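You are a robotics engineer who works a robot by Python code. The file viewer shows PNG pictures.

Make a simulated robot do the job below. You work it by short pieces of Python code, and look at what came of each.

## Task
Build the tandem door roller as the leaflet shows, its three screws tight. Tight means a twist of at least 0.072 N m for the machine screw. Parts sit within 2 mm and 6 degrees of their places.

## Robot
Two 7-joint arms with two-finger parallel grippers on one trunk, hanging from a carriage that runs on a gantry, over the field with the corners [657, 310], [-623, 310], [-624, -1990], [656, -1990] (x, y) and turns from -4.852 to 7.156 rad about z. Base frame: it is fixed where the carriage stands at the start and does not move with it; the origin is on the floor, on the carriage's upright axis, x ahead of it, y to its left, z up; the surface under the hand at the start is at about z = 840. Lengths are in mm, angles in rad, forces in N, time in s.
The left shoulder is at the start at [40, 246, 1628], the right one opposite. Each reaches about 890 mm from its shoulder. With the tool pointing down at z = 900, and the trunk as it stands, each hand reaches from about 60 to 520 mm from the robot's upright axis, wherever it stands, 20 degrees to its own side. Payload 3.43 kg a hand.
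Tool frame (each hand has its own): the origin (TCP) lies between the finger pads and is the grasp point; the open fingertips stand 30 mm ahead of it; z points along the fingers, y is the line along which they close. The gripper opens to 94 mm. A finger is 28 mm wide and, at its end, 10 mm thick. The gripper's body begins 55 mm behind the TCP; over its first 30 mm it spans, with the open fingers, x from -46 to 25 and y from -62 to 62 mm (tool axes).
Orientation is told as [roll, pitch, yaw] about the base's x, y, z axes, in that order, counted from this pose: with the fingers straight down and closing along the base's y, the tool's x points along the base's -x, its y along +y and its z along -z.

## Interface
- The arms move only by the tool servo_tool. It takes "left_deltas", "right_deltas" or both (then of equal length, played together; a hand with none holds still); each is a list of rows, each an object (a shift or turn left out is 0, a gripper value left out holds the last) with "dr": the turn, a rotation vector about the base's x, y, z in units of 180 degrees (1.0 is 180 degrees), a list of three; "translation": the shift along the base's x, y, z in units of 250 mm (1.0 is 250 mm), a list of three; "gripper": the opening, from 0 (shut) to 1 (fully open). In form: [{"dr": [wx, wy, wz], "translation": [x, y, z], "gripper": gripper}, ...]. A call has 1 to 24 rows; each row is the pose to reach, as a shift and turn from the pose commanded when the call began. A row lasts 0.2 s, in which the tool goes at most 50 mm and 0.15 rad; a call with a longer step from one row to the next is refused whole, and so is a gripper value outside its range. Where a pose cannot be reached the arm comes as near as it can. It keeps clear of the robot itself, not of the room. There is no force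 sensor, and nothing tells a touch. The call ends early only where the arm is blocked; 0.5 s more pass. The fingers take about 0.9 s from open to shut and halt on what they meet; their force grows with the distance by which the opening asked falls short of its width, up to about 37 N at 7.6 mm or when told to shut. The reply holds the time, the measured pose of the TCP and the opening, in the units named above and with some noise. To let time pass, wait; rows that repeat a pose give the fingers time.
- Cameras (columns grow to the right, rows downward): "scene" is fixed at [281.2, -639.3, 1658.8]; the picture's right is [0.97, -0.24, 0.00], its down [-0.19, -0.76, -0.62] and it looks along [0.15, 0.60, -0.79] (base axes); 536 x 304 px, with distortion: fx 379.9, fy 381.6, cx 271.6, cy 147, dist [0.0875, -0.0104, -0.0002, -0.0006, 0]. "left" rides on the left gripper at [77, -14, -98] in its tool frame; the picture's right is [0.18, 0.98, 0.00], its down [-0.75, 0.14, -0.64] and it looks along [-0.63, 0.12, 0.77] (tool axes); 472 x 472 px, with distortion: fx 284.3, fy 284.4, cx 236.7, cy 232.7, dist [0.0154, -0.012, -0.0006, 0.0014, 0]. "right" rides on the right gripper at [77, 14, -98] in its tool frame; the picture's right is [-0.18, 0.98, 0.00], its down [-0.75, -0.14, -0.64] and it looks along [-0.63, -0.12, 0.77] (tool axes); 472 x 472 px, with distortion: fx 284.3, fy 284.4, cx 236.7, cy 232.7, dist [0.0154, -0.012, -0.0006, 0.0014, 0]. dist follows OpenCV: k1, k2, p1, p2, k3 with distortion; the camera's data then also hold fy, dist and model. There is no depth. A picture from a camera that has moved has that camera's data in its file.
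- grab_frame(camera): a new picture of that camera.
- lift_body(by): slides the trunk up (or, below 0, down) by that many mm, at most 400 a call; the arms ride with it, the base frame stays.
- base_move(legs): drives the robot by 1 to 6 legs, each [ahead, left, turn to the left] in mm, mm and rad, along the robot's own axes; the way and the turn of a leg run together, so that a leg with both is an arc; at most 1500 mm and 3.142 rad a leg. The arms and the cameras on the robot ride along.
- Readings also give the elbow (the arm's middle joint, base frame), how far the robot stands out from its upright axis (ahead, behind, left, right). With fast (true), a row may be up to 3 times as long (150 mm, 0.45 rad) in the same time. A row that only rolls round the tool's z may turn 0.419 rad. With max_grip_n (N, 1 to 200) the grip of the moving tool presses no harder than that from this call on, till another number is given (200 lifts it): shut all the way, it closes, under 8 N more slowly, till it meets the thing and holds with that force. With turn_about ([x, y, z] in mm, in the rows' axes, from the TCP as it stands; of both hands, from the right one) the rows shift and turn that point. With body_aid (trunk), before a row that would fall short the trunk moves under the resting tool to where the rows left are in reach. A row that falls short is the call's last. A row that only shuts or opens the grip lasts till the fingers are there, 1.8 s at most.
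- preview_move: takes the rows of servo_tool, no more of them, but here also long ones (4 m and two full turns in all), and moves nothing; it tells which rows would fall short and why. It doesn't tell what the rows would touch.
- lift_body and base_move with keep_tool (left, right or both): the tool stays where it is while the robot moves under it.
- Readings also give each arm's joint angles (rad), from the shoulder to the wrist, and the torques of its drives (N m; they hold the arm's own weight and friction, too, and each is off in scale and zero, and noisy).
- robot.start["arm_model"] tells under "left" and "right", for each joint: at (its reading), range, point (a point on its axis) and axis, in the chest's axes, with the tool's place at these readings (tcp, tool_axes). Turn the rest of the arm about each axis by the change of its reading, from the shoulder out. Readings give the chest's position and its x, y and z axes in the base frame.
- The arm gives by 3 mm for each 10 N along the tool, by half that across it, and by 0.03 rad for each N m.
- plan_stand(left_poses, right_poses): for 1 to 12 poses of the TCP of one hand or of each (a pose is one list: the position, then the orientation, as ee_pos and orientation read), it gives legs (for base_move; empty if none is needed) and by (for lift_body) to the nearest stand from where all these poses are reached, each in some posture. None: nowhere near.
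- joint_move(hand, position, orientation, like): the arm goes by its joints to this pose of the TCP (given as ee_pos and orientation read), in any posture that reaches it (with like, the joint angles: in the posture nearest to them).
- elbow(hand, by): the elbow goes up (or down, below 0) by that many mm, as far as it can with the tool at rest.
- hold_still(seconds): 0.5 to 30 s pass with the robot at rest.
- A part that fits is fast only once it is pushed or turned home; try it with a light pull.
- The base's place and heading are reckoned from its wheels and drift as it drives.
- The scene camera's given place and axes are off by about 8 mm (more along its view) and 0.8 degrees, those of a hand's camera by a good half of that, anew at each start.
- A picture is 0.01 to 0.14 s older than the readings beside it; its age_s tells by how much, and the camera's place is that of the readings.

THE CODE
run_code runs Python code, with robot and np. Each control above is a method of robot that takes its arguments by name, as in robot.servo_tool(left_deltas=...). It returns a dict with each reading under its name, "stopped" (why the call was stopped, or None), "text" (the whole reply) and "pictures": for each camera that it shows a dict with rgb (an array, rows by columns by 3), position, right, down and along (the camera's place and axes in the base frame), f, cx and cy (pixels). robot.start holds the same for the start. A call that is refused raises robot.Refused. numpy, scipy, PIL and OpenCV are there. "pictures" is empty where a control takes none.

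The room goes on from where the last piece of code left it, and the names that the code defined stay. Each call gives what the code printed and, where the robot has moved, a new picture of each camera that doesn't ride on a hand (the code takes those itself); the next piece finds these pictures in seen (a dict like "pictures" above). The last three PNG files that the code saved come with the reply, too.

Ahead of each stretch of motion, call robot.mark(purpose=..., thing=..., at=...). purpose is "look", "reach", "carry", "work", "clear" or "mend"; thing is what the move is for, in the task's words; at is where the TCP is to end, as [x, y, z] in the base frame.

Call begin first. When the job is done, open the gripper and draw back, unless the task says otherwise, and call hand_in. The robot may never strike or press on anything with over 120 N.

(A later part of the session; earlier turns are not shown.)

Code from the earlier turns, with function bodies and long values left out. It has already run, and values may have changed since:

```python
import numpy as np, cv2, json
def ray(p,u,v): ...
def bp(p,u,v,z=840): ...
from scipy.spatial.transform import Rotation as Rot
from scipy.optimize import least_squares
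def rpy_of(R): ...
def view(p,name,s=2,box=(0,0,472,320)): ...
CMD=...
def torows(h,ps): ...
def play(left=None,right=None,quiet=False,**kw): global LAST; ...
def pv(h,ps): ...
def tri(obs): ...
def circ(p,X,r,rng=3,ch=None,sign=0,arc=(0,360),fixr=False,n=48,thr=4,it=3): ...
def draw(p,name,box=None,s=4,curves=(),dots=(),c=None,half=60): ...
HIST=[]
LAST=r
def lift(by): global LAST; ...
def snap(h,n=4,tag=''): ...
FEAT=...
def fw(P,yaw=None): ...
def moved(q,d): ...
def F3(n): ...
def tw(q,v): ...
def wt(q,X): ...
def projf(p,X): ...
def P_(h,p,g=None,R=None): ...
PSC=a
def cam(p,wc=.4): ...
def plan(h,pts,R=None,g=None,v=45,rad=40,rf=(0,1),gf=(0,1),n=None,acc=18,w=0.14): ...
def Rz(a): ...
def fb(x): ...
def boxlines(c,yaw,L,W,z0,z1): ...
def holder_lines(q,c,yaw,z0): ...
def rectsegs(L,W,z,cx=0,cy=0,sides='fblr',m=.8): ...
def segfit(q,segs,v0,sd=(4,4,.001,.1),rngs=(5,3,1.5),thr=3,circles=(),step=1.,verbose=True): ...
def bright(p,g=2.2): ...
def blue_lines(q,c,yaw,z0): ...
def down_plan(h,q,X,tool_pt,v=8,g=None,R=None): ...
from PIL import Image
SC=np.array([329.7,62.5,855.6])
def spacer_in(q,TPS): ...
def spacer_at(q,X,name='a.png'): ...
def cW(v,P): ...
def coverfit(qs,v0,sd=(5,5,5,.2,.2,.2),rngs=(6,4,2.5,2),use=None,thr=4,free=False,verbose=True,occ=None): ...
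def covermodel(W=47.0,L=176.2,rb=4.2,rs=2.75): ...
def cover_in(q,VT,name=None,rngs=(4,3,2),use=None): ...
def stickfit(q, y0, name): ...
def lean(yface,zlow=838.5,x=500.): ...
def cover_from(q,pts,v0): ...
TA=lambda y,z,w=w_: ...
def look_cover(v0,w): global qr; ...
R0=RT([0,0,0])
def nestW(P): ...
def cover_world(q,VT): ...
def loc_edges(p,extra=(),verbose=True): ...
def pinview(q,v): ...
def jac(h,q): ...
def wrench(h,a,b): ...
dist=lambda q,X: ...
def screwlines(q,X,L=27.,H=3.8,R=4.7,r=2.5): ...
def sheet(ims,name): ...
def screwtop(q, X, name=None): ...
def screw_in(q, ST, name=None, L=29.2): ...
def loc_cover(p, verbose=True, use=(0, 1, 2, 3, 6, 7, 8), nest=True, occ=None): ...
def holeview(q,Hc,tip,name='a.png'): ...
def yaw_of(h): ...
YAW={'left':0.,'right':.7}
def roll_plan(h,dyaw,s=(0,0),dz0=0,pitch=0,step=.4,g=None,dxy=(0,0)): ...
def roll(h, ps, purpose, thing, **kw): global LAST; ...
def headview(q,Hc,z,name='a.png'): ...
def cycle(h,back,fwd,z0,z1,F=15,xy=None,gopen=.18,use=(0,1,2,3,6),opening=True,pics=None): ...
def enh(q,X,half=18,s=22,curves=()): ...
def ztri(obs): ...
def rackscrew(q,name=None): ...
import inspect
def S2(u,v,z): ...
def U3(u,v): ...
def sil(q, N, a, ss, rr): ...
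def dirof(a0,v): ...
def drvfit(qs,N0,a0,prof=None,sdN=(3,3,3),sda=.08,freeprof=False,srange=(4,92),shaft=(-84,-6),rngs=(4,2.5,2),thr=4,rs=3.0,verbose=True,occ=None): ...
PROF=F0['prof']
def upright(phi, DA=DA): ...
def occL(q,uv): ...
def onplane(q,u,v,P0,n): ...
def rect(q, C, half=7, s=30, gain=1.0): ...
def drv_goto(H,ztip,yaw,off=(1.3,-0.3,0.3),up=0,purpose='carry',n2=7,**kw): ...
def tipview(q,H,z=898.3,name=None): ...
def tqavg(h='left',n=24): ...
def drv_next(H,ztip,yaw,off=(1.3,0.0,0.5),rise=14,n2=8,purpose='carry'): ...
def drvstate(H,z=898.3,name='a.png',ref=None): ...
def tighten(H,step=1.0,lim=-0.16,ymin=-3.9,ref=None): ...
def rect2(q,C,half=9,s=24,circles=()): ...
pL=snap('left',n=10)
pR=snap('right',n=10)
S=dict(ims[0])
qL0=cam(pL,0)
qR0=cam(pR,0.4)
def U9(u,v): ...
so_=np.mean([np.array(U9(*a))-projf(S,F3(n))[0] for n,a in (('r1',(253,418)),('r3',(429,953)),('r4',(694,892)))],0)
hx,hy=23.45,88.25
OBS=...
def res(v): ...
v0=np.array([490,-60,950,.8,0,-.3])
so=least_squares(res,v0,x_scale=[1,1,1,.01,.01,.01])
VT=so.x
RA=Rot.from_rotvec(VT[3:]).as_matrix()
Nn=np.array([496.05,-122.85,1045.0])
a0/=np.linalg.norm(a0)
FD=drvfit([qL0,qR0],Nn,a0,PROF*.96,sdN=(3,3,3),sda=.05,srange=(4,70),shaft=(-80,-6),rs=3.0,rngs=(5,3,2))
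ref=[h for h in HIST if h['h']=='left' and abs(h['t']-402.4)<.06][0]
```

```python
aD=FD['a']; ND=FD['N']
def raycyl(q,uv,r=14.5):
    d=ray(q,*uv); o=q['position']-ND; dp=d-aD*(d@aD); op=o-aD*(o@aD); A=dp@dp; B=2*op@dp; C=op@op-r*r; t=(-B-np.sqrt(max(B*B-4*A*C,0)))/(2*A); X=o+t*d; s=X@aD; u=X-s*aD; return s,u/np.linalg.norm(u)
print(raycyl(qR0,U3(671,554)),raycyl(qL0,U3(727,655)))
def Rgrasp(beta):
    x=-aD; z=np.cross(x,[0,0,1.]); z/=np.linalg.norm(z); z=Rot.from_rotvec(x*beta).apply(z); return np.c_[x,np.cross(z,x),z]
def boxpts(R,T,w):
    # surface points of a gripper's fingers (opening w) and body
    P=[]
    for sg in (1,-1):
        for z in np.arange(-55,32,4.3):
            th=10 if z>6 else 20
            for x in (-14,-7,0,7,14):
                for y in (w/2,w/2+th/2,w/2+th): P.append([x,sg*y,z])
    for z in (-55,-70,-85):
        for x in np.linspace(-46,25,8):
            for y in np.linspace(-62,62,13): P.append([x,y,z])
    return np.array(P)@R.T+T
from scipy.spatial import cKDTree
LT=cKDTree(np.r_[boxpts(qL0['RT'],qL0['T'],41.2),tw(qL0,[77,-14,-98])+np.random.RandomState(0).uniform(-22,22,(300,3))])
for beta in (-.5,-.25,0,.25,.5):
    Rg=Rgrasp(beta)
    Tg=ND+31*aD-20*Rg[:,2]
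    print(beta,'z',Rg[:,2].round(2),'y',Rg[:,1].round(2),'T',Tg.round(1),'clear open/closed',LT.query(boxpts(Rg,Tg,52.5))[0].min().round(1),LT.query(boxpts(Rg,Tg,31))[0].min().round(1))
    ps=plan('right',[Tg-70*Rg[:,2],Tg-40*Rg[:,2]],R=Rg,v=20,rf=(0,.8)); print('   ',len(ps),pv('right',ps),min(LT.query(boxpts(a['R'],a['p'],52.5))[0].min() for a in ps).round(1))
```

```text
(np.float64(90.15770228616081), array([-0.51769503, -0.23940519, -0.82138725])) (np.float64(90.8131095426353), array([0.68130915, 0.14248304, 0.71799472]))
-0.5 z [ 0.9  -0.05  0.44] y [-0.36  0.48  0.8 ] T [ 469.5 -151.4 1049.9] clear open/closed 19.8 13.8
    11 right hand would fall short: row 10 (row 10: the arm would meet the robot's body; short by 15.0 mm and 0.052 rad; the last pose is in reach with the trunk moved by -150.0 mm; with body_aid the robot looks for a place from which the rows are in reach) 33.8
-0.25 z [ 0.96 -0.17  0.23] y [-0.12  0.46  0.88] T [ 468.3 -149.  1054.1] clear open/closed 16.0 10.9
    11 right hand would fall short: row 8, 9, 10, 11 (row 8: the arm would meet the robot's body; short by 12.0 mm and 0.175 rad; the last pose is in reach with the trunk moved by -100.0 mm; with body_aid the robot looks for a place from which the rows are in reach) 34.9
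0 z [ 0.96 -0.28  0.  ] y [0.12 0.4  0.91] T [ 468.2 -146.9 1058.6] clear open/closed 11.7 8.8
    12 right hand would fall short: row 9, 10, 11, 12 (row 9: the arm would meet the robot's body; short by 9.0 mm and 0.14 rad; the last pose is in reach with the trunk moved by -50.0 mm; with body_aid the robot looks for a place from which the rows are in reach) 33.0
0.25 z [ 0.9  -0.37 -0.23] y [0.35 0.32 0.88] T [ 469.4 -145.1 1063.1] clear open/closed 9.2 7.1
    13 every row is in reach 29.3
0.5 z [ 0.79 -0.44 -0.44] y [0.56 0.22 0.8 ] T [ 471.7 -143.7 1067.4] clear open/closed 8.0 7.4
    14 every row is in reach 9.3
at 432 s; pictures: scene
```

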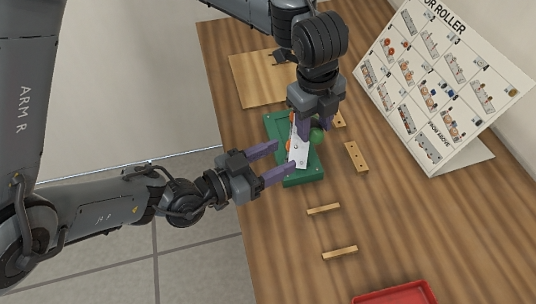

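```python
PIV=cW(VT,np.array([[hx,-hy,-24]]))[0]; TIPW=ND-101*aD
RF=Rz(-0.10)                                   # roller's orientation once it lies flat
def Rg2(beta,gam):
    R=Rgrasp(beta); return Rot.from_rotvec(R[:,1]*gam).as_matrix()@R
def stages(Rg,Tg):
    rv=Rot.from_matrix(RF@RA.T).as_rotvec(); out=[]
    for f in (.33,.66,1):
        M=Rot.from_rotvec(rv*f).as_matrix(); out.append((PIV+M@(Tg-PIV),M@Rg))
    T,R=out[-1]; tip=PIV+M@(TIPW-PIV); a=M@aD; ax=np.cross(a,[0,0,1.]); ang=np.arcsin(np.linalg.norm(ax)); U=Rot.from_rotvec(ax/np.linalg.norm(ax)*ang).as_matrix()
    out.append((tip+U@(T-tip),U@R)); out.append((out[-1][0]+[0,0,25],U@R)); return out
HND=cKDTree(np.array([ND+s*aD for s in np.arange(0,97,2.)]))
ROLL=cKDTree(cW(VT,np.array([[x,y,z] for x in (-33,-10,23.5) for y in np.arange(-88,89,8) for z in (0,-12,-24)])))
Lup=[P_('left',CMD['left']['p']+[0,0,70]),P_('left',[560,-120,1200]),P_('left',[600,50,1200])]
res_=[]
for beta in (-1.0,-.75,-.5,-.25,0,.25):
    for gam in (0,.25,.5,.7):
        Rg=Rg2(beta,gam); Tg=ND+29*aD-19*Rg[:,2]
        cl=min(LT.query(boxpts(Rg,Tg-d*Rg[:,2],w))[0].min() for d,w in ((0,31),(0,50),(20,50),(40,50)))
        B=boxpts(Rg,Tg,50); ch=HND.query(B[-312:])[0].min()-16
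        camp=Tg+Rg@[90,14,-98]; cr=min(ROLL.query(B)[0].min(),ROLL.query(camp)[0]-30)
        if cl<4 or ch<4: print(beta,gam,'clear',round(cl,1),round(ch,1)); continue
        st=stages(Rg,Tg)
        pr=[P_('right',Tg-45*Rg[:,2],R=Rg),P_('right',Tg,R=Rg)]+[P_('right',Tg,R=Rg)]*3+[P_('right',T,R=R) for T,R in st]
        pl=[P_('left',CMD['left']['p'])]*2+Lup+[Lup[-1]]*5
        t=robot.preview_move(left_deltas=torows('left',pl),right_deltas=torows('right',pr))['text']
        print(beta,gam,'clear',round(cl,1),round(ch,1),round(cr),'z',Rg[:,2].round(2),'zf',st[-1][1][:,2].round(2),t[:230])
```

```text
-1.0 0 clear 18.0 58.0 -10 z [0.62 0.18 0.77] zf [0.49 0.87 0.  ] left hand would fall short: row 3, 4, 5 (row 3: the arm would meet the robot's body; short by 24.0 mm and 0.0 rad; another posture of the arm reaches the last pose; with body_aid the robot looks for a place from which the rows are
-1.0 0.25 clear 18.4 44.3 4 z [0.66 0.39 0.64] zf [ 0.47  0.85 -0.25] left hand would fall short: row 3, 4, 5 (row 3: the arm would meet the robot's body; short by 23.0 mm and 0.0 rad; another posture of the arm reaches the last pose; with body_aid the robot looks for a place from which the rows are
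-1.0 0.5 clear 20.5 27.8 28 z [0.66 0.58 0.47] zf [ 0.43  0.77 -0.48] left hand would fall short: row 3, 4, 5 (row 3: the arm would meet the robot's body; short by 24.0 mm and 0.0 rad; another posture of the arm reaches the last pose; with body_aid the robot looks for a place from which the rows are
-1.0 0.7 clear 12.6 15.3 52 z [0.64 0.7  0.32] zf [ 0.37  0.67 -0.64] left hand would fall short: row 3, 4, 5 (row 3: the arm would meet the robot's body; short by 24.0 mm and 0.0 rad; another posture of the arm reaches the last pose; with body_aid the robot looks for a place from which the rows are
-0.75 0 clear 17.6 58.0 13 z [0.78 0.07 0.62] zf [0.69 0.72 0.  ] left hand would fall short: row 3, 4, 5 (row 3: the arm would meet the robot's body; short by 24.0 mm and 0.0 rad; another posture of the arm reaches the last pose; with body_aid the robot looks for a place from which the rows are
-0.75 0.25 clear 19.7 44.3 31 z [0.82 0.28 0.5 ] zf [ 0.67  0.7  -0.25] left hand would fall short: row 3, 4, 5 (row 3: the arm would meet the robot's body; short by 23.0 mm and 0.0 rad; another posture of the arm reaches the last pose; with body_aid the robot looks for a place from which the rows are
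-0.75 0.5 clear 19.6 27.8 54 z [0.81 0.48 0.35] zf [ 0.61  0.64 -0.48] left hand would fall short: row 3, 4, 5 (row 3: the arm would meet the robot's body; short by 24.0 mm and 0.0 rad; another posture of the arm reaches the last pose; with body_aid the robot looks for a place from which the rows are
-0.75 0.7 clear 9.6 15.3 74 z [0.76 0.61 0.21] zf [ 0.53  0.55 -0.64] left hand would fall short: row 3, 4, 5 (row 3: the arm would meet the robot's body; short by 24.0 mm and 0.0 rad; another posture of the arm reaches the last pose; with body_aid the robot looks for a place from which the rows are
-0.5 0 clear 14.9 58.0 32 z [ 0.9  -0.05  0.44] zf [ 0.85  0.53 -0.  ] left hand would fall short: row 3, 4, 5 (row 3: the arm would meet the robot's body; short by 23.0 mm and 0.0 rad; another posture of the arm reaches the last pose; with body_aid the robot looks for a place from which the rows are
-0.5 0.25 clear 16.7 44.3 54 z [0.93 0.16 0.32] zf [ 0.82  0.51 -0.25] left hand would fall short: row 3, 4, 5 (row 3: the arm would meet the robot's body; short by 23.0 mm and 0.0 rad; another posture of the arm reaches the last pose; with body_aid the robot looks for a place from which the rows are
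-0.5 0.5 clear 16.0 27.8 78 z [0.91 0.37 0.18] zf [ 0.74  0.47 -0.48] left hand would fall short: row 3, 4, 5 (row 3: the arm would meet the robot's body; short by 24.0 mm and 0.0 rad; another posture of the arm reaches the last pose; with body_aid the robot looks for a place from which the rows are
-0.5 0.7 clear 4.6 15.3 98 z [0.85 0.52 0.07] zf [ 0.65  0.41 -0.64] left hand would fall short: row 3, 4, 5 (row 3: the arm would meet the robot's body; short by 24.0 mm and 0.0 rad; another posture of the arm reaches the last pose; with body_aid the robot looks for a place from which the rows are
-0.25 0 clear 12.4 58.0 45 z [ 0.96 -0.17  0.23] zf [ 0.95  0.3  -0.  ] left hand would fall short: row 3, 4, 5 (row 3: the arm would meet the robot's body; short by 24.0 mm and 0.0 rad; another posture of the arm reaches the last pose; with body_aid the robot looks for a place from which the rows are
-0.25 0.25 clear 13.7 44.3 72 z [0.99 0.05 0.12] zf [ 0.92  0.3  -0.25] left hand would fall short: row 3, 4, 5 (row 3: the arm would meet the robot's body; short by 23.0 mm and 0.0 rad; another posture of the arm reaches the last pose; with body_aid the robot looks for a place from which the rows are
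-0.25 0.5 clear 8.0 27.8 98 z [ 0.96  0.27 -0.  ] zf [ 0.84  0.27 -0.48] left hand would fall short: row 3, 4, 5 (row 3: the arm would meet the robot's body; short by 23.0 mm and 0.0 rad; another posture of the arm reaches the last pose; with body_aid the robot looks for a place from which the rows are
-0.25 0.7 clear 1.1 15.3
0 0 clear 10.0 58.0 53 z [ 0.96 -0.28  0.  ] zf [ 1.    0.06 -0.  ] left hand would fall short: row 3, 4, 5 (row 3: the arm would meet the robot's body; short by 24.0 mm and 0.0 rad; another posture of the arm reaches the last pose; with body_aid the robot looks for a place from which the rows are
0 0.25 clear 12.6 44.3 83 z [ 0.99 -0.06 -0.1 ] zf [ 0.97  0.06 -0.25] left hand would fall short: row 3, 4, 5 (row 3: the arm would meet the robot's body; short by 24.0 mm and 0.0 rad; another posture of the arm reaches the last pose; with body_aid the robot looks for a place from which the rows are
0 0.5 clear 2.9 27.8
0 0.7 clear 1.2 15.3
0.25 0 clear 9.1 58.0 56 z [ 0.9  -0.37 -0.23] zf [ 0.98 -0.19 -0.  ] left hand would fall short: row 3, 4, 5, 6, 7, 8, 9, 10 (row 3: the arm would meet the robot's body; short by 22.0 mm and 0.0 rad; another posture of the arm reaches the last pose; with body_aid the robot looks for a place from wh
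0.25 0.25 clear 11.4 44.3 89 z [ 0.94 -0.14 -0.32] zf [ 0.95 -0.18 -0.25] left hand would fall short: row 3, 4, 5, 6, 7, 8, 9, 10 (row 3: the arm would meet the robot's body; short by 22.0 mm and 0.0 rad; another posture of the arm reaches the last pose; with body_aid the robot looks for a place from wh
0.25 0.5 clear 0.5 27.8
0.25 0.7 clear 1.1 15.3
at 432 s; pictures: scene
```

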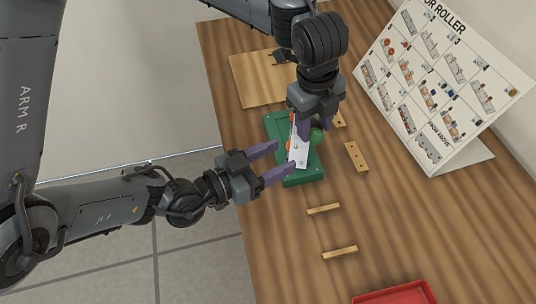

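```python
Lup=[P_('left',CMD['left']['p']+[4,2,38]),P_('left',[540,-150,1160]),P_('left',[620,60,1160])]
for beta,gam in ((-1,.7),(-1,.5),(-.75,.5),(-.75,.7),(-.5,.5),(-.5,.6),(-.25,.5),(-.25,.35),(0,.25)):
    Rg=Rg2(beta,gam); Tg=ND+29*aD-19*Rg[:,2]; st=stages(Rg,Tg)
    pr=[P_('right',Tg-45*Rg[:,2],R=Rg),P_('right',Tg,R=Rg)]+[P_('right',Tg,R=Rg)]*3+[P_('right',T,R=R) for T,R in st]
    pl=[P_('left',CMD['left']['p'])]*2+Lup+[Lup[-1]]*5
    t=robot.preview_move(left_deltas=torows('left',pl),right_deltas=torows('right',pr))['text']
    print(beta,gam,Tg.round(),st[-1][0].round(),t.replace('with body_aid the robot looks for a place from which the rows are in reach',''))
```

```text
-1 0.7 [ 476. -164. 1052.] [ 478.   21. 1069.] every row is in reach
-1 0.5 [ 475. -162. 1049.] [ 477.   19. 1066.] every row is in reach
-0.75 0.5 [ 473. -160. 1051.] [ 473.   22. 1066.] every row is in reach
-0.75 0.7 [ 473. -162. 1054.] [ 475.   23. 1069.] every row is in reach
-0.5 0.5 [ 471. -158. 1054.] [ 471.   25. 1066.] every row is in reach
-0.5 0.6 [ 471. -159. 1055.] [ 471.   26. 1068.] every row is in reach
-0.25 0.5 [ 470. -156. 1058.] [ 469.   29. 1066.] every row is in reach
-0.25 0.35 [ 469. -153. 1056.] [ 468.   29. 1063.] every row is in reach
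0 0.25 [ 469. -150. 1060.] [ 466.   33. 1062.] right hand would fall short: row 8, 9, 10 (row 8: the arm would meet the robot's body; short by 48.0 mm and 0.279 rad; the last pose is in reach with the trunk moved by -50.0 mm; )
at 432 s; pictures: scene
```

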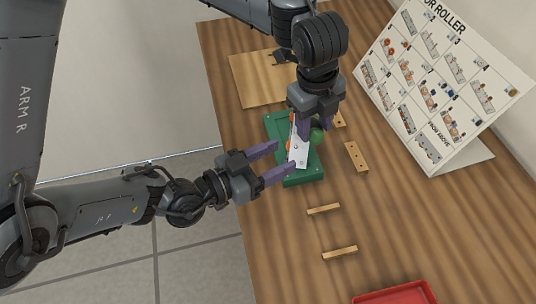

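```python
Rg=Rg2(-.5,.5); Tg=ND+32*aD-20*Rg[:,2]
ps=plan('right',[Tg-75*Rg[:,2],Tg-45*Rg[:,2]],R=Rg,v=16,rf=(0,.85))
print(len(ps),pv('right',ps),[ (LT.query(boxpts(a['R'],a['p'],52.5))[0].min().round(),(HND.query(boxpts(a['R'],a['p'],52.5))[0].min()-16).round()) for a in ps])
robot.mark(purpose='mend',thing='screwdriver',at=[float(x) for x in ps[-1]['p']])
play(right=ps)
print([l for l in LAST['text'].split('\n') if l.startswith('left_')])
pL=snap('left',n=8); pR=snap('right',n=8); qL0=cam(pL,0); qR0=cam(pR,.4)
FD2=drvfit([qL0,qR0],ND,aD,PROF*.97,sdN=(3,3,3),sda=.05,srange=(4,60),shaft=(-80,-6),rs=3.0,rngs=(5,3,2))
FD3=drvfit([qR0],ND,aD,PROF*.97,sdN=(2,2,2),sda=.02,srange=(4,60),shaft=(-80,-6),rs=3.0,rngs=(5,3,2))
for F in (FD2,FD3): print([wt(qR0,F['N']+s*F['a']).round(1) for s in (16,32,48)])
sheet([draw(qL0,None,box=(100,0,420,300),s=3,curves=FD2['cur'](qL0)),draw(qR0,None,box=(110,0,400,300),s=3,curves=FD2['cur'](qR0))],'a.png')
```

```text
9 every row is in reach [(np.float64(36.0), np.float64(42.0)), (np.float64(34.0), np.float64(39.0)), (np.float64(33.0), np.float64(37.0)), (np.float64(30.0), np.float64(36.0)), (np.float64(27.0), np.float64(34.0)), (np.float64(24.0), np.float64(32.0)), (np.float64(20.0), np.float64(28.0)), (np.float64(17.0), np.float64(24.0)), (np.float64(17.0), np.float64(19.0))]
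t434.0 right cmd [ 428.  -177.4 1047.1] err [ 0.7  0.2 -0.3] rot [ 0.    -0.002  0.001] w 52.5 q [-0.478, 0.195, -0.6, 1.175, 0.424, 1.073, 1.166] chest 1621.7
['left_ee_pos: [470.4, -191.0, 1106.9]', 'left_orientation: [0.002, 0.002, -1.27]', 'left_gripper_width: 0.0', 'left_joint angles: [0.063, -0.145, -0.873, 1.52, -0.431, -1.684, 0.044]', 'left_joint torques: [6.32, -7.82, 0.12, 6.76, 0.1, 0.0, 0.05]', 'left_elbow: [271.2, 106.1, 1290.0]']
neck [ 492.62 -127.81 1051.22] axis [-0.2683 -0.7881  0.554 ] sd [0.176 0.521 0.403 0.001 0.002] n [56, 19] med 0.41 
neck [ 496.67 -126.68 1043.96] axis [-0.2632 -0.8631  0.431 ] sd [1.928 1.763 1.108 0.016 0.015] n [12] med 0.2 
[array([ 9. ,  6.5, 71.4]), array([-5.2,  9. , 64.4]), array([-19.4,  11.6,  57.5])]
[array([13.4, -2.4, 73.4]), array([-0.6, -2. , 65.7]), array([-14.7,  -1.7,  58. ])]
at 434 s; pictures: scene, a.png
```

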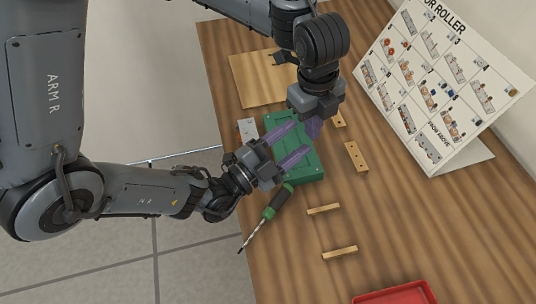

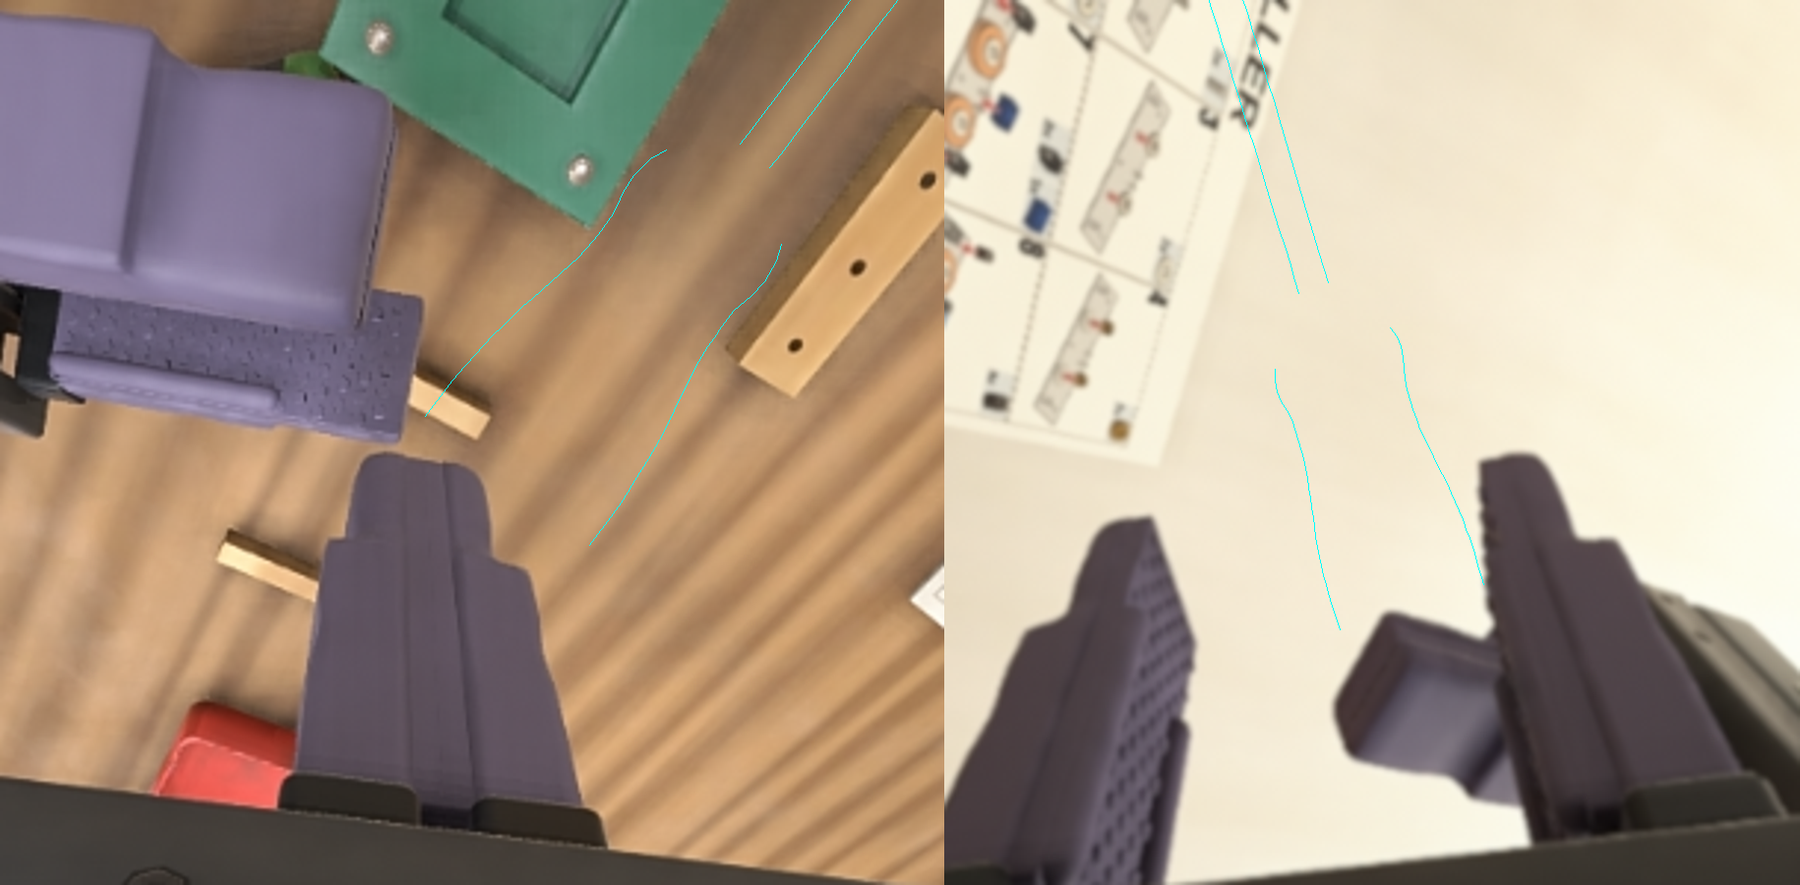

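```python
def scene(n=8):
    ims=[robot.grab_frame(camera='scene')['pictures']['scene'] for _ in range(n)]
    S=dict(ims[0]); S['rgbf']=np.mean([i['rgb'] for i in ims],0); S['rgb']=S['rgbf'].astype(np.uint8); S['cx']=S['cx']+so_[0]; S['cy']=S['cy']+so_[1]; return S
S=scene()
Image.fromarray(S['rgb'][90:270,190:350]).resize((160*8,180*8),Image.BICUBIC).save('a.png')
view(snap('left',n=4),'b.png',s=3)
print(LAST['text'])
```

```text
clock: 434.0
left_ee_pos: [470.4, -191.0, 1106.9]
left_orientation: [0.002, 0.002, -1.27]
left_gripper_width: 0.0
left_joint angles: [0.063, -0.145, -0.873, 1.52, -0.431, -1.684, 0.044]
left_joint torques: [6.32, -7.82, 0.12, 6.76, 0.1, 0.0, 0.05]
left_elbow: [271.2, 106.1, 1290.0]
right_ee_pos: [428.7, -177.2, 1046.8]
right_orientation: [1.8, -0.611, -1.316]
right_gripper_width: 52.5
right_joint angles: [-0.478, 0.195, -0.6, 1.175, 0.424, 1.073, 1.166]
right_joint torques: [-1.65, -1.69, -1.05, 9.97, 0.68, 0.92, -0.2]
right_elbow: [95.4, -364.1, 1309.4]
right joints allow a turn about the tool's z of: [3.142, -4.887]
trunk travel left (down, up): [-773.0, 8.0]
robot x, y, heading: [190.5, -67.5, -0.007]
stands out: [335.0, 175.0, 311.0, 374.0]
chest position: [187.4, -68.3, 1621.7]
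chest axes: [[1.0, -0.0047, -0.0001], [0.0047, 1.0, 0.0], [0.0001, 0.0, 1.0]]
at 434 s; pictures: a.png, b.png
```

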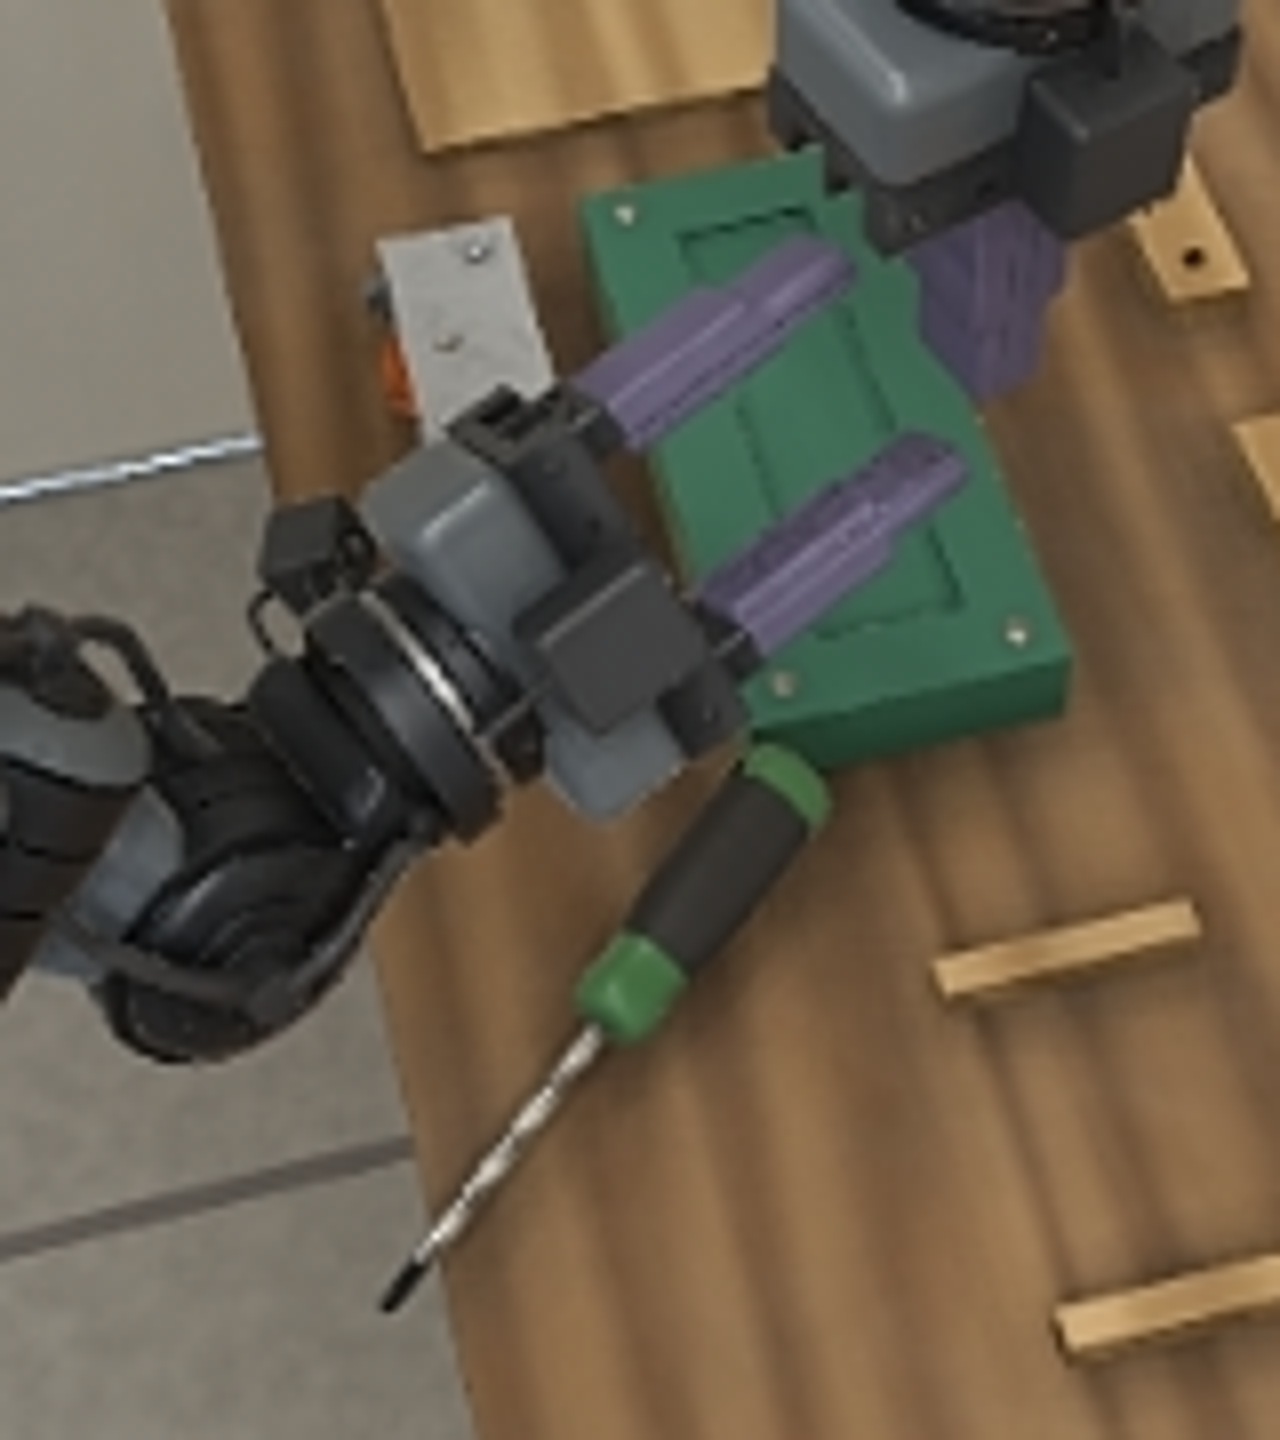

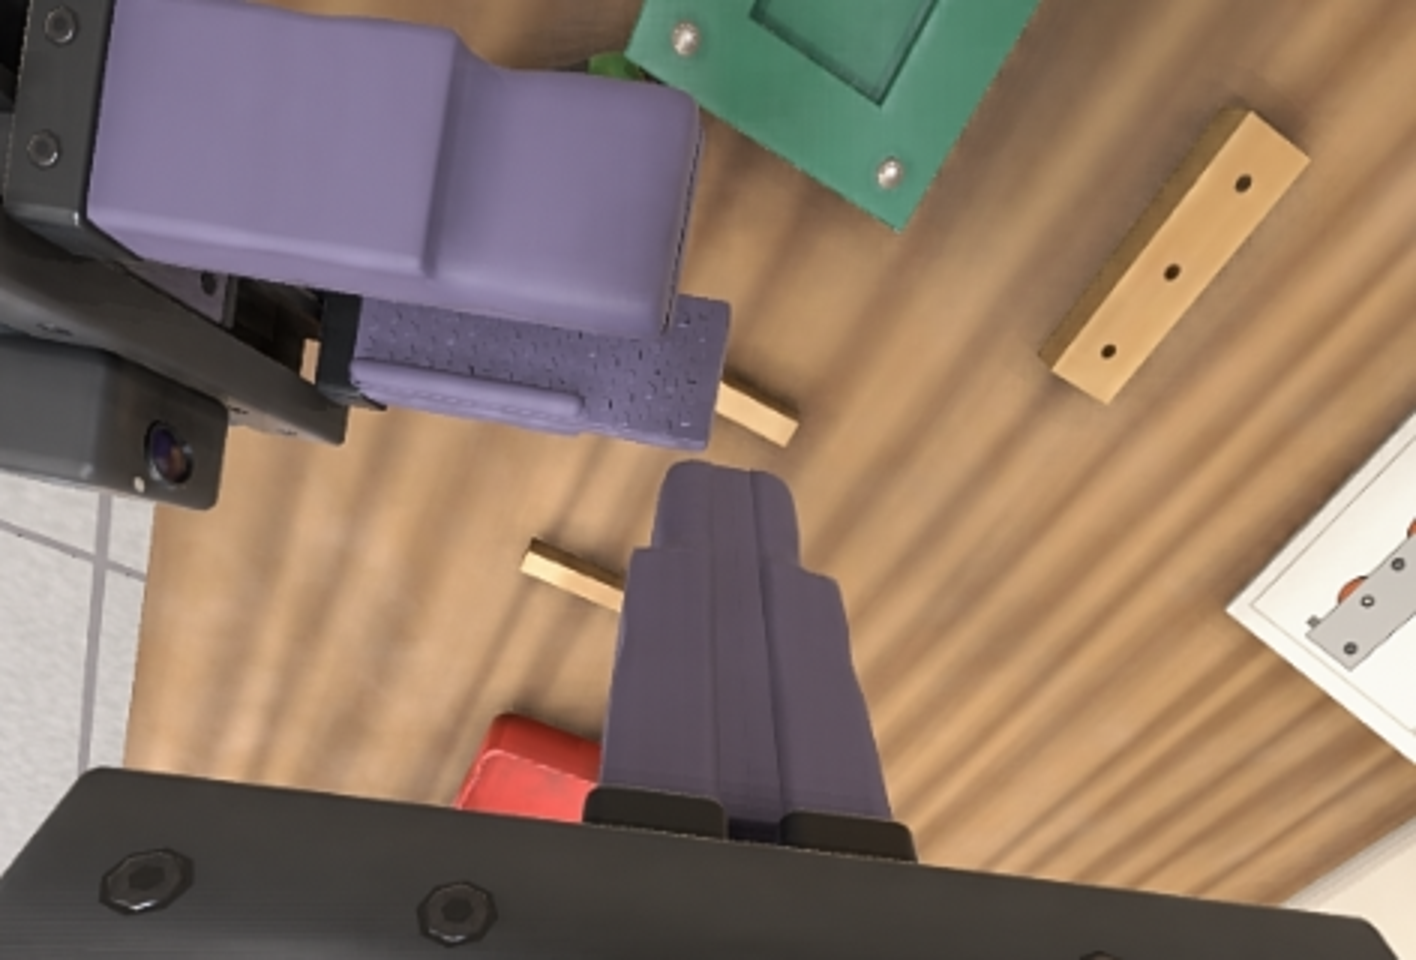

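```python
def U8(u,v): return 190+(u+.5)/8-.5,90+(v+.5)/8-.5
for n,u,v,z in [('r1',625,213,872.3),('r3',783,683,872.3),('r4',1018,634,872.3),('corner -x+y',377,242,863.5),('corner +x+y',511,215,863.5),('edge+x',553,385,863.5),('edge-x',424,440,863.5),('A',475,249,867),('tip',386,1308,846),('neck',596,1027,852),('end',800,760,857),('endL',748,775,857),('endR',826,820,857),('edge',450,1300,838.5),('edge',215,200,838.5)]:
    print(n,bp(S,*U8(u,v),z).round(1))
```

```text
r1 [436.9  59.7 872.3]
r3 [ 439.1 -141.9  872.3]
r4 [ 515.2 -142.   872.3]
corner -x+y [351.4  75.2 863.5]
corner +x+y [399.5  76.3 863.5]
edge+x [397.1  -2.3 863.5]
edge-x [350.5 -14.8 863.5]
A [383.5  60.7 867. ]
tip [ 284.1 -296.4  846. ]
neck [ 358.7 -231.1  852. ]
end [ 439.9 -160.8  857. ]
endL [ 422.9 -162.2  857. ]
endR [ 441.9 -183.3  857. ]
edge [ 301.8 -295.4  838.5]
edge [300.2 131.8 838.5]
at 434 s; pictures: none, as the robot has not moved
```

```python
RLa=Rz(-np.pi/2+.015)@R0; RRa=Rz(.72)@R0
pl=plan('left',[[470,-120,1112],[400,-20,1105],[373.5,-12,1090]],R=RLa,g=.66,v=32,rad=40)
pr=[P_('right',CMD['right']['p'])]*2+plan('right',[[398,-205,1045],[386.5,-206.6,1065]],R=RRa,g=.58,v=25,w=.14)
N=max(len(pl),len(pr)); print(len(pl),len(pr)); pl+= [pl[-1]]*(N-len(pl)); pr+=[pr[-1]]*(N-len(pr))
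for a,b in zip(pl,pr): print(a['p'].round(),b['p'].round(),'cam',(b['p']+b['R']@[105,14,-98]).round(),'wrist',(b['p']-190*b['R'][:,2]).round())
t=robot.preview_move(left_deltas=torows('left',pl),right_deltas=torows('right',pr))['text']; print(t)
if t=='every row is in reach':
    robot.mark(purpose='mend',thing='door roller',at=[373.5,-12.,960.])
    play(left=pl,right=pr); YAW['left']=-np.pi/2+.015; YAW['right']=.72
    lift(-130)
    pL=snap('left',n=10); pR=snap('right',n=10)
    view(pL,'a.png',s=3); view(pR,'b.png',s=3)
```

```text
9 19
[ 470. -182. 1106.] [ 428. -177. 1047.] cam [ 312. -124.  980.] wrist [ 255. -248. 1012.]
[ 470. -156. 1109.] [ 428. -177. 1047.] cam [ 312. -124.  980.] wrist [ 255. -248. 1012.]
[ 466. -127. 1110.] [ 427. -178. 1047.] cam [ 308. -130.  981.] wrist [ 255. -254. 1019.]
[ 454.  -99. 1110.] [ 424. -181. 1047.] cam [ 299. -146.  984.] wrist [ 256. -268. 1037.]
[ 437.  -74. 1109.] [ 421. -184. 1047.] cam [ 291. -162.  988.] wrist [ 258. -280. 1056.]
[ 420.  -49. 1107.] [ 419. -186. 1046.] cam [ 284. -178.  995.] wrist [ 262. -290. 1076.]
[ 401.  -26. 1103.] [ 416. -189. 1046.] cam [ 278. -193. 1003.] wrist [ 268. -298. 1096.]
[ 381.  -14. 1094.] [ 413. -191. 1046.] cam [ 274. -208. 1012.] wrist [ 276. -303. 1115.]
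[ 374.  -12. 1090.] [ 410. -194. 1046.] cam [ 270. -221. 1023.] wrist [ 284. -305. 1135.]
[ 374.  -12. 1090.] [ 407. -196. 1047.] cam [ 268. -234. 1035.] wrist [ 293. -305. 1153.]
[ 374.  -12. 1090.] [ 404. -199. 1047.] cam [ 268. -245. 1048.] wrist [ 304. -302. 1171.]
[ 374.  -12. 1090.] [ 401. -201. 1048.] cam [ 268. -254. 1062.] wrist [ 315. -296. 1188.]
[ 374.  -12. 1090.] [ 398. -203. 1050.] cam [ 270. -261. 1078.] wrist [ 326. -288. 1203.]
[ 374.  -12. 1090.] [ 396. -204. 1052.] cam [ 272. -267. 1093.] wrist [ 338. -277. 1217.]
[ 374.  -12. 1090.] [ 393. -205. 1054.] cam [ 277. -270. 1110.] wrist [ 349. -264. 1230.]
[ 374.  -12. 1090.] [ 391. -206. 1057.] cam [ 282. -271. 1126.] wrist [ 361. -249. 1240.]
[ 374.  -12. 1090.] [ 389. -206. 1061.] cam [ 289. -270. 1142.] wrist [ 372. -232. 1248.]
[ 374.  -12. 1090.] [ 387. -207. 1064.] cam [ 296. -267. 1158.] wrist [ 383. -213. 1254.]
[ 374.  -12. 1090.] [ 386. -207. 1065.] cam [ 298. -265. 1163.] wrist [ 386. -207. 1255.]
every row is in reach
t438.5 left cmd [ 373.5  -12.  1090. ] err [2.3 0.1 1.8] rot [ 0.    -0.005  0.004] w 61.9 q [-0.361, 0.241, -0.621, 2.035, -0.714, -1.609, -0.176] chest 1620.6
t438.5 right cmd [ 386.5 -206.6 1065. ] err [ 1.   0.3 -0.2] rot [-0.001  0.003  0.001] w 53.5 q [-0.344, 0.243, -0.332, 1.958, -1.414, -1.466, 1.08] chest 1620.6
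left [373.5 -12.  960. ] [2.3 1.  1.6]
right [ 386.5 -206.6  935. ] [ 0.1  0.1 -0.1]
None [188.8, -68.6, 1490.0]
at 441 s; pictures: scene, a.png, b.png
```

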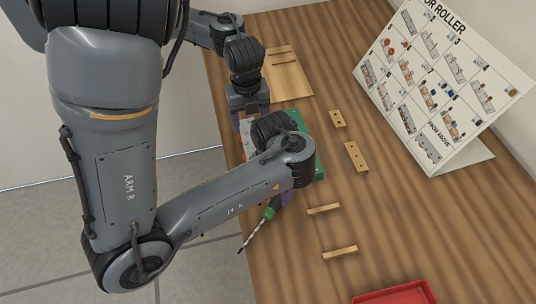

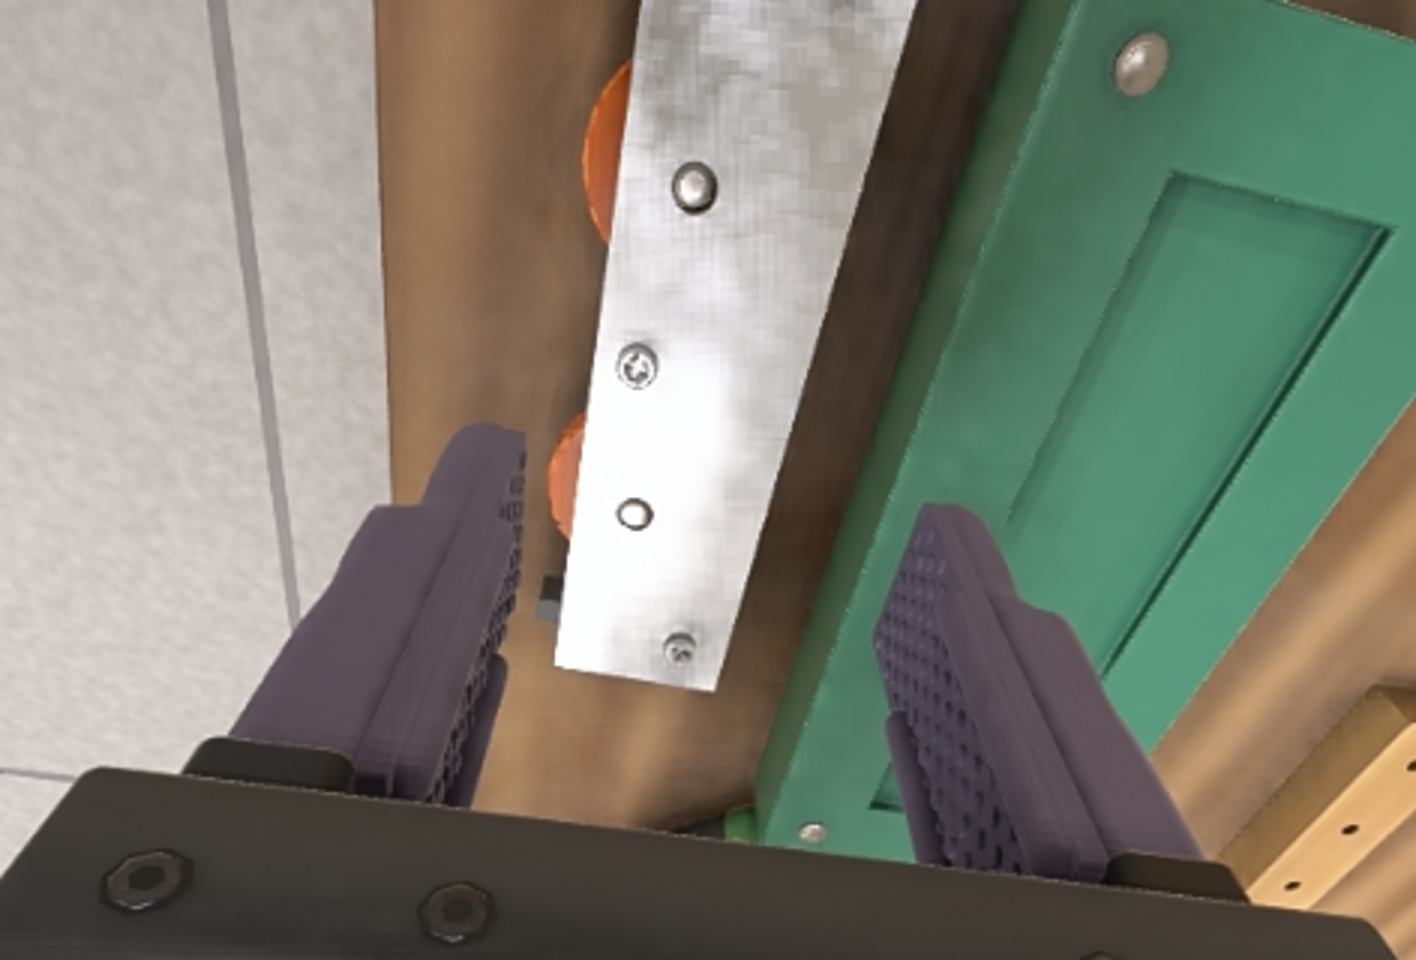

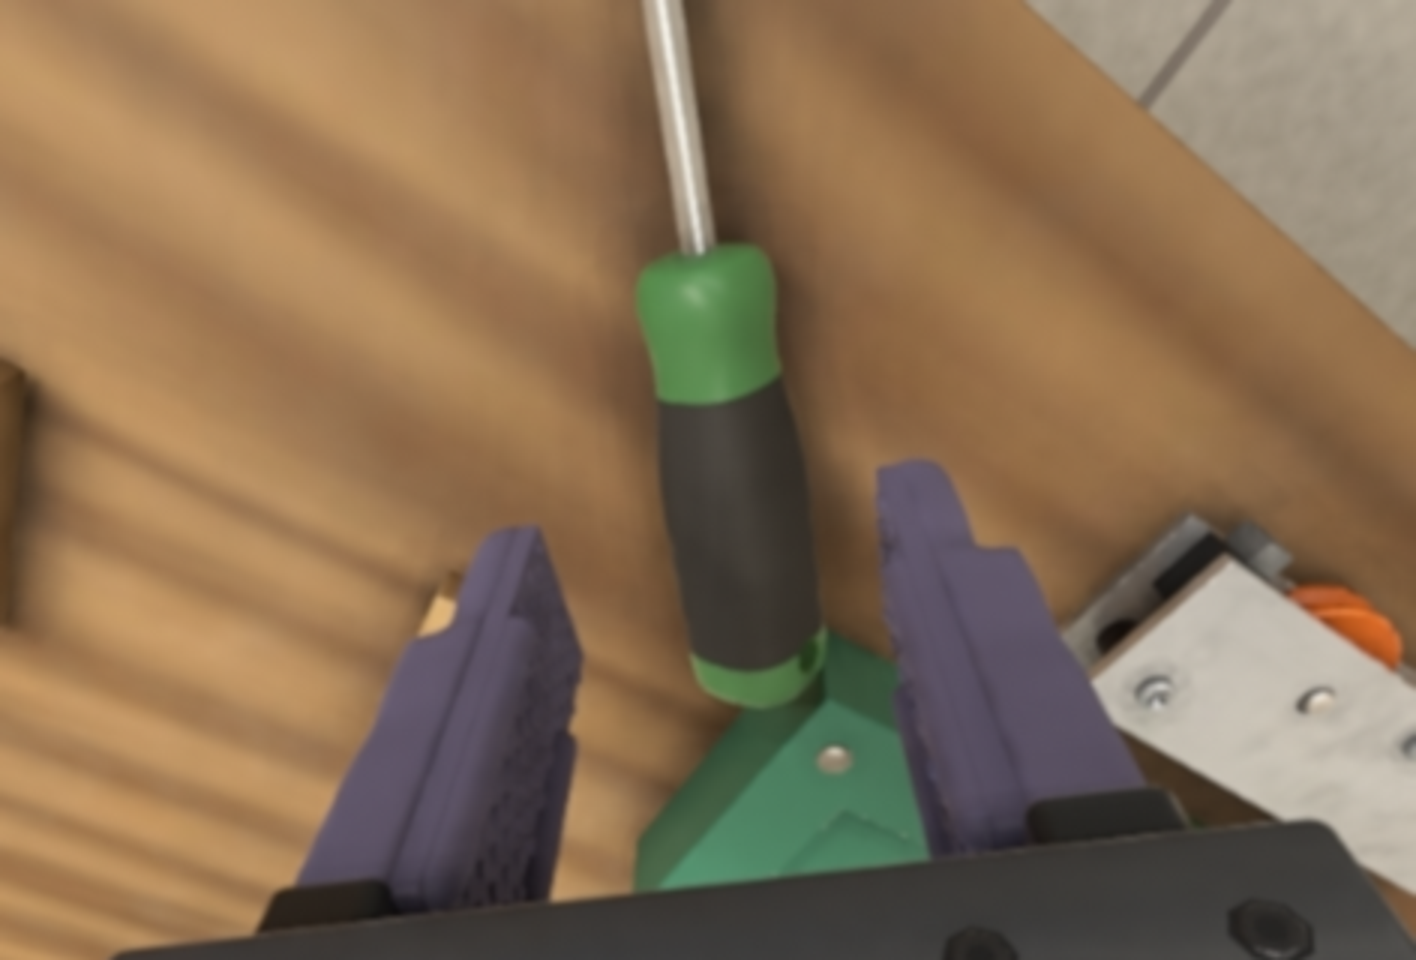

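```python
qL=cam(pL,.3); qR=cam(pR,.4)
VA,D=coverfit([qL],[374,-12,864,0,0,.015],sd=(6,6,3,.03,.03,.05),rngs=(8,5,3,2),use=(0,1,2,3,4,5))
for n in ('r1','r3'): print(n,circ(qL,F3(n),4.25,rng=4,fixr=True)['X']-F3(n))
for n,u,v in (('pocket -x+y',1175,172),('pocket +x+y',1396,229),('pocket -x-y',869,808)): print(n,bp(qL,*U3(u,v),871.3).round(1))
Nn=bp(qR,*U3(697,254),852); a0=bp(qR,*U3(760,670),858)-Nn; a0/=np.linalg.norm(a0); a0[2]=.07; a0/=np.linalg.norm(a0)
FD=drvfit([qR],Nn,a0,PROF*.96,sdN=(3,3,1),sda=.02,srange=(4,90),shaft=(-45,-6),rs=2.8,rngs=(6,3,2))
P,T,lab=covermodel()
sheet([draw(qL,None,box=(150,0,472,300),s=3,dots=[(projf(qL,cW(VA,P)),'red')]),draw(qR,None,box=(150,0,350,300),s=3,curves=FD['cur'](qR))],'a.png')
print(np.degrees(np.arctan2(FD['a'][1],FD['a'][0])),FD['N']+37*FD['a'])
```

```text
cover [371.43  -9.27 862.36] rpy [ 0.004   0.0005 -0.0156] dims [ 47.   176.2    4.53   2.75] sd [0.024 0.063 0.164 0.002 0.007 0.   ] med 0.1 [152]
r1 [-2.58189757  0.04294325  0.        ]
r3 [-2.74868173  1.96892804  0.        ]
pocket -x+y [450.3  48.6 871.3]
pocket +x+y [497.5  48.6 871.3]
pocket -x-y [ 449.7 -127.2  871.3]
neck [ 354.09 -231.04  855.7 ] axis [0.7623 0.6374 0.1126] sd [0.199 0.169 0.762 0.001 0.012] n [101] med 0.19 
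39.90044110325227 [ 382.29816889 -207.4586444   859.86873354]
at 441 s; pictures: a.png
```

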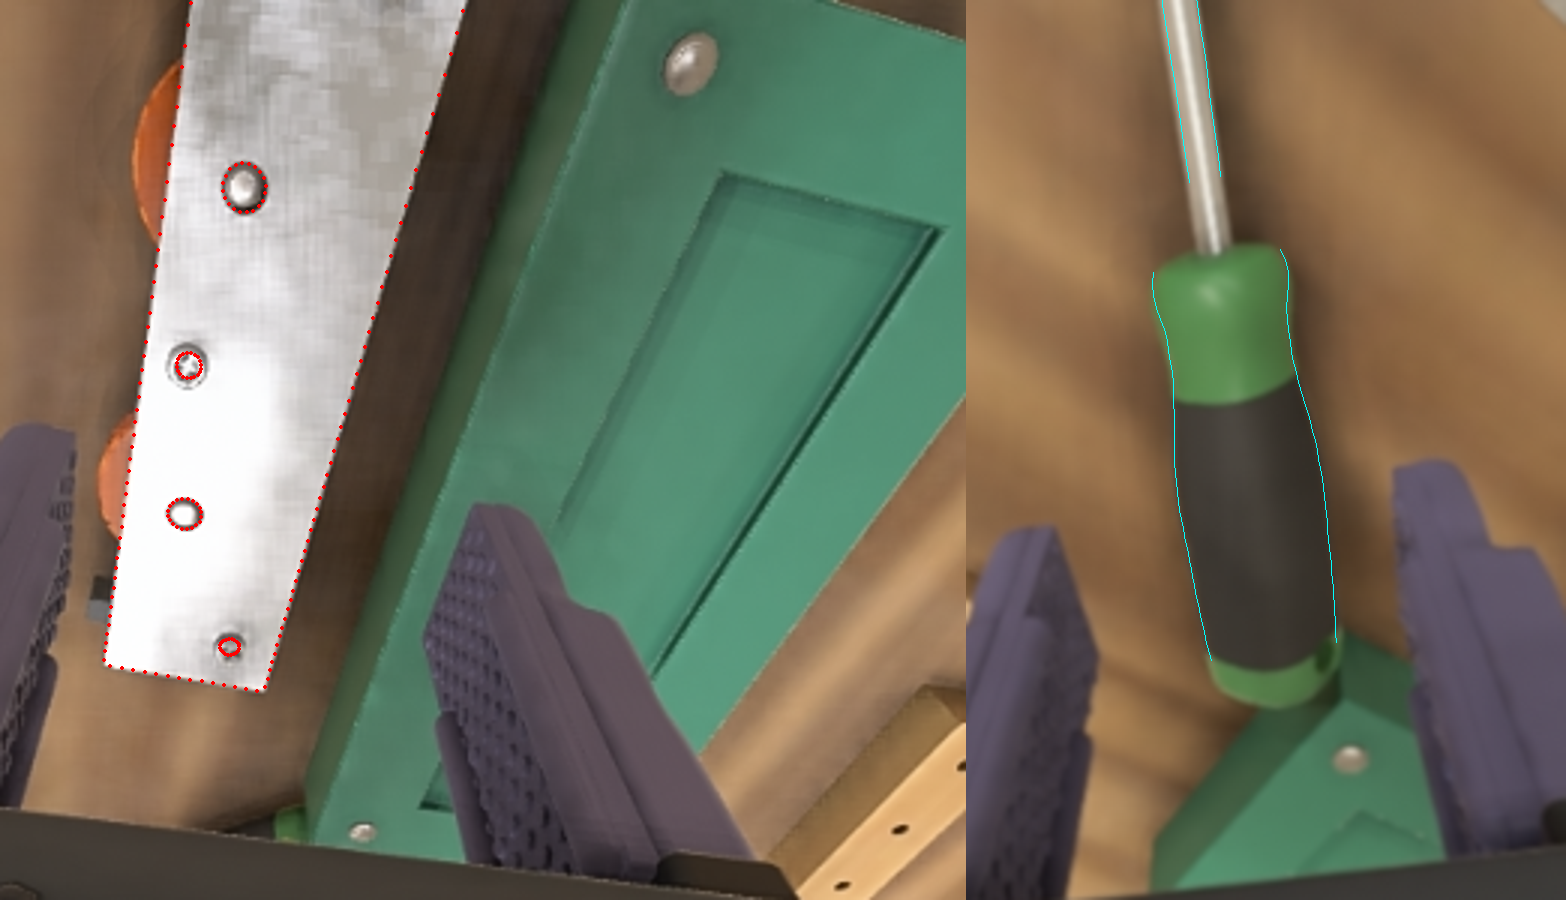

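```python
print(qL['T'],qR['T'])
dl=VA[:2]-qL['T'][:2]; print(dl)
tl=np.r_[CMD['left']['p'][:2]+dl+[0.4,0],879.5]; RLa=Rz(-np.pi/2-.0156)@R0
tr=np.array([384.8,-206.3,872.0]); RRa=Rz(.70)@R0
pl=plan('left',[np.r_[tl[:2],915],np.r_[tl[:2],899]],R=RLa,g=.61,v=18,rad=10,n=7)
pr=plan('right',[np.r_[tr[:2],905],tr],R=RRa,g=.52,v=18,rad=10,n=7)
t=robot.preview_move(left_deltas=torows('left',pl),right_deltas=torows('right',pr))['text']; print(t,len(pl),len(pr))
robot.mark(purpose='mend',thing='door roller',at=[float(x) for x in tl])
play(left=pl,right=pr); YAW['left']=-np.pi/2-.0156; YAW['right']=.70
pL=snap('left',n=8); pR=snap('right',n=8); qL=cam(pL,.3)
VA2,D=coverfit([qL],VA,sd=(4,4,2,.01,.01,.03),rngs=(8,5,3,2),use=(0,1,2,3,4,5)); print('cover in tool',wt(qL,VA2[:3]).round(2),VA2[5]-rpy_of(qL['RT'])[2]-np.pi/2)
view(pL,'a.png',s=3); view(pR,'b.png',s=3)
```

```text
[374.56271704 -11.89466113 960.63164973] [ 386.67689671 -206.51565062  935.14244779]
[-3.13359123  2.6281205 ]
every row is in reach 7 7
t442.6 left cmd [370.8  -9.4 899. ] err [2.4 0.5 2.3] rot [-0.003 -0.001 -0.002] w 57.8 q [-0.206, 0.365, -0.812, 1.855, -0.641, -1.414, -0.079] chest 1490.0
t442.6 right cmd [ 384.8 -206.3  872. ] err [ 0.2 -0.1 -0.3] rot [-0.004 -0.002  0.003] w 49.5 q [-0.119, 0.55, -0.82, 1.812, -0.826, -1.201, 1.007] chest 1490.0
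cover [372.49  -9.74 863.01] rpy [ 0.     -0.0016 -0.0165] dims [ 47.   176.2    4.54   2.75] sd [0.022 0.061 0.098 0.002 0.006 0.   ] med 0.1 [136]
cover in tool [-0.16 -0.26 37.46] 0.0006786536495306805
at 443 s; pictures: scene, a.png, b.png
```

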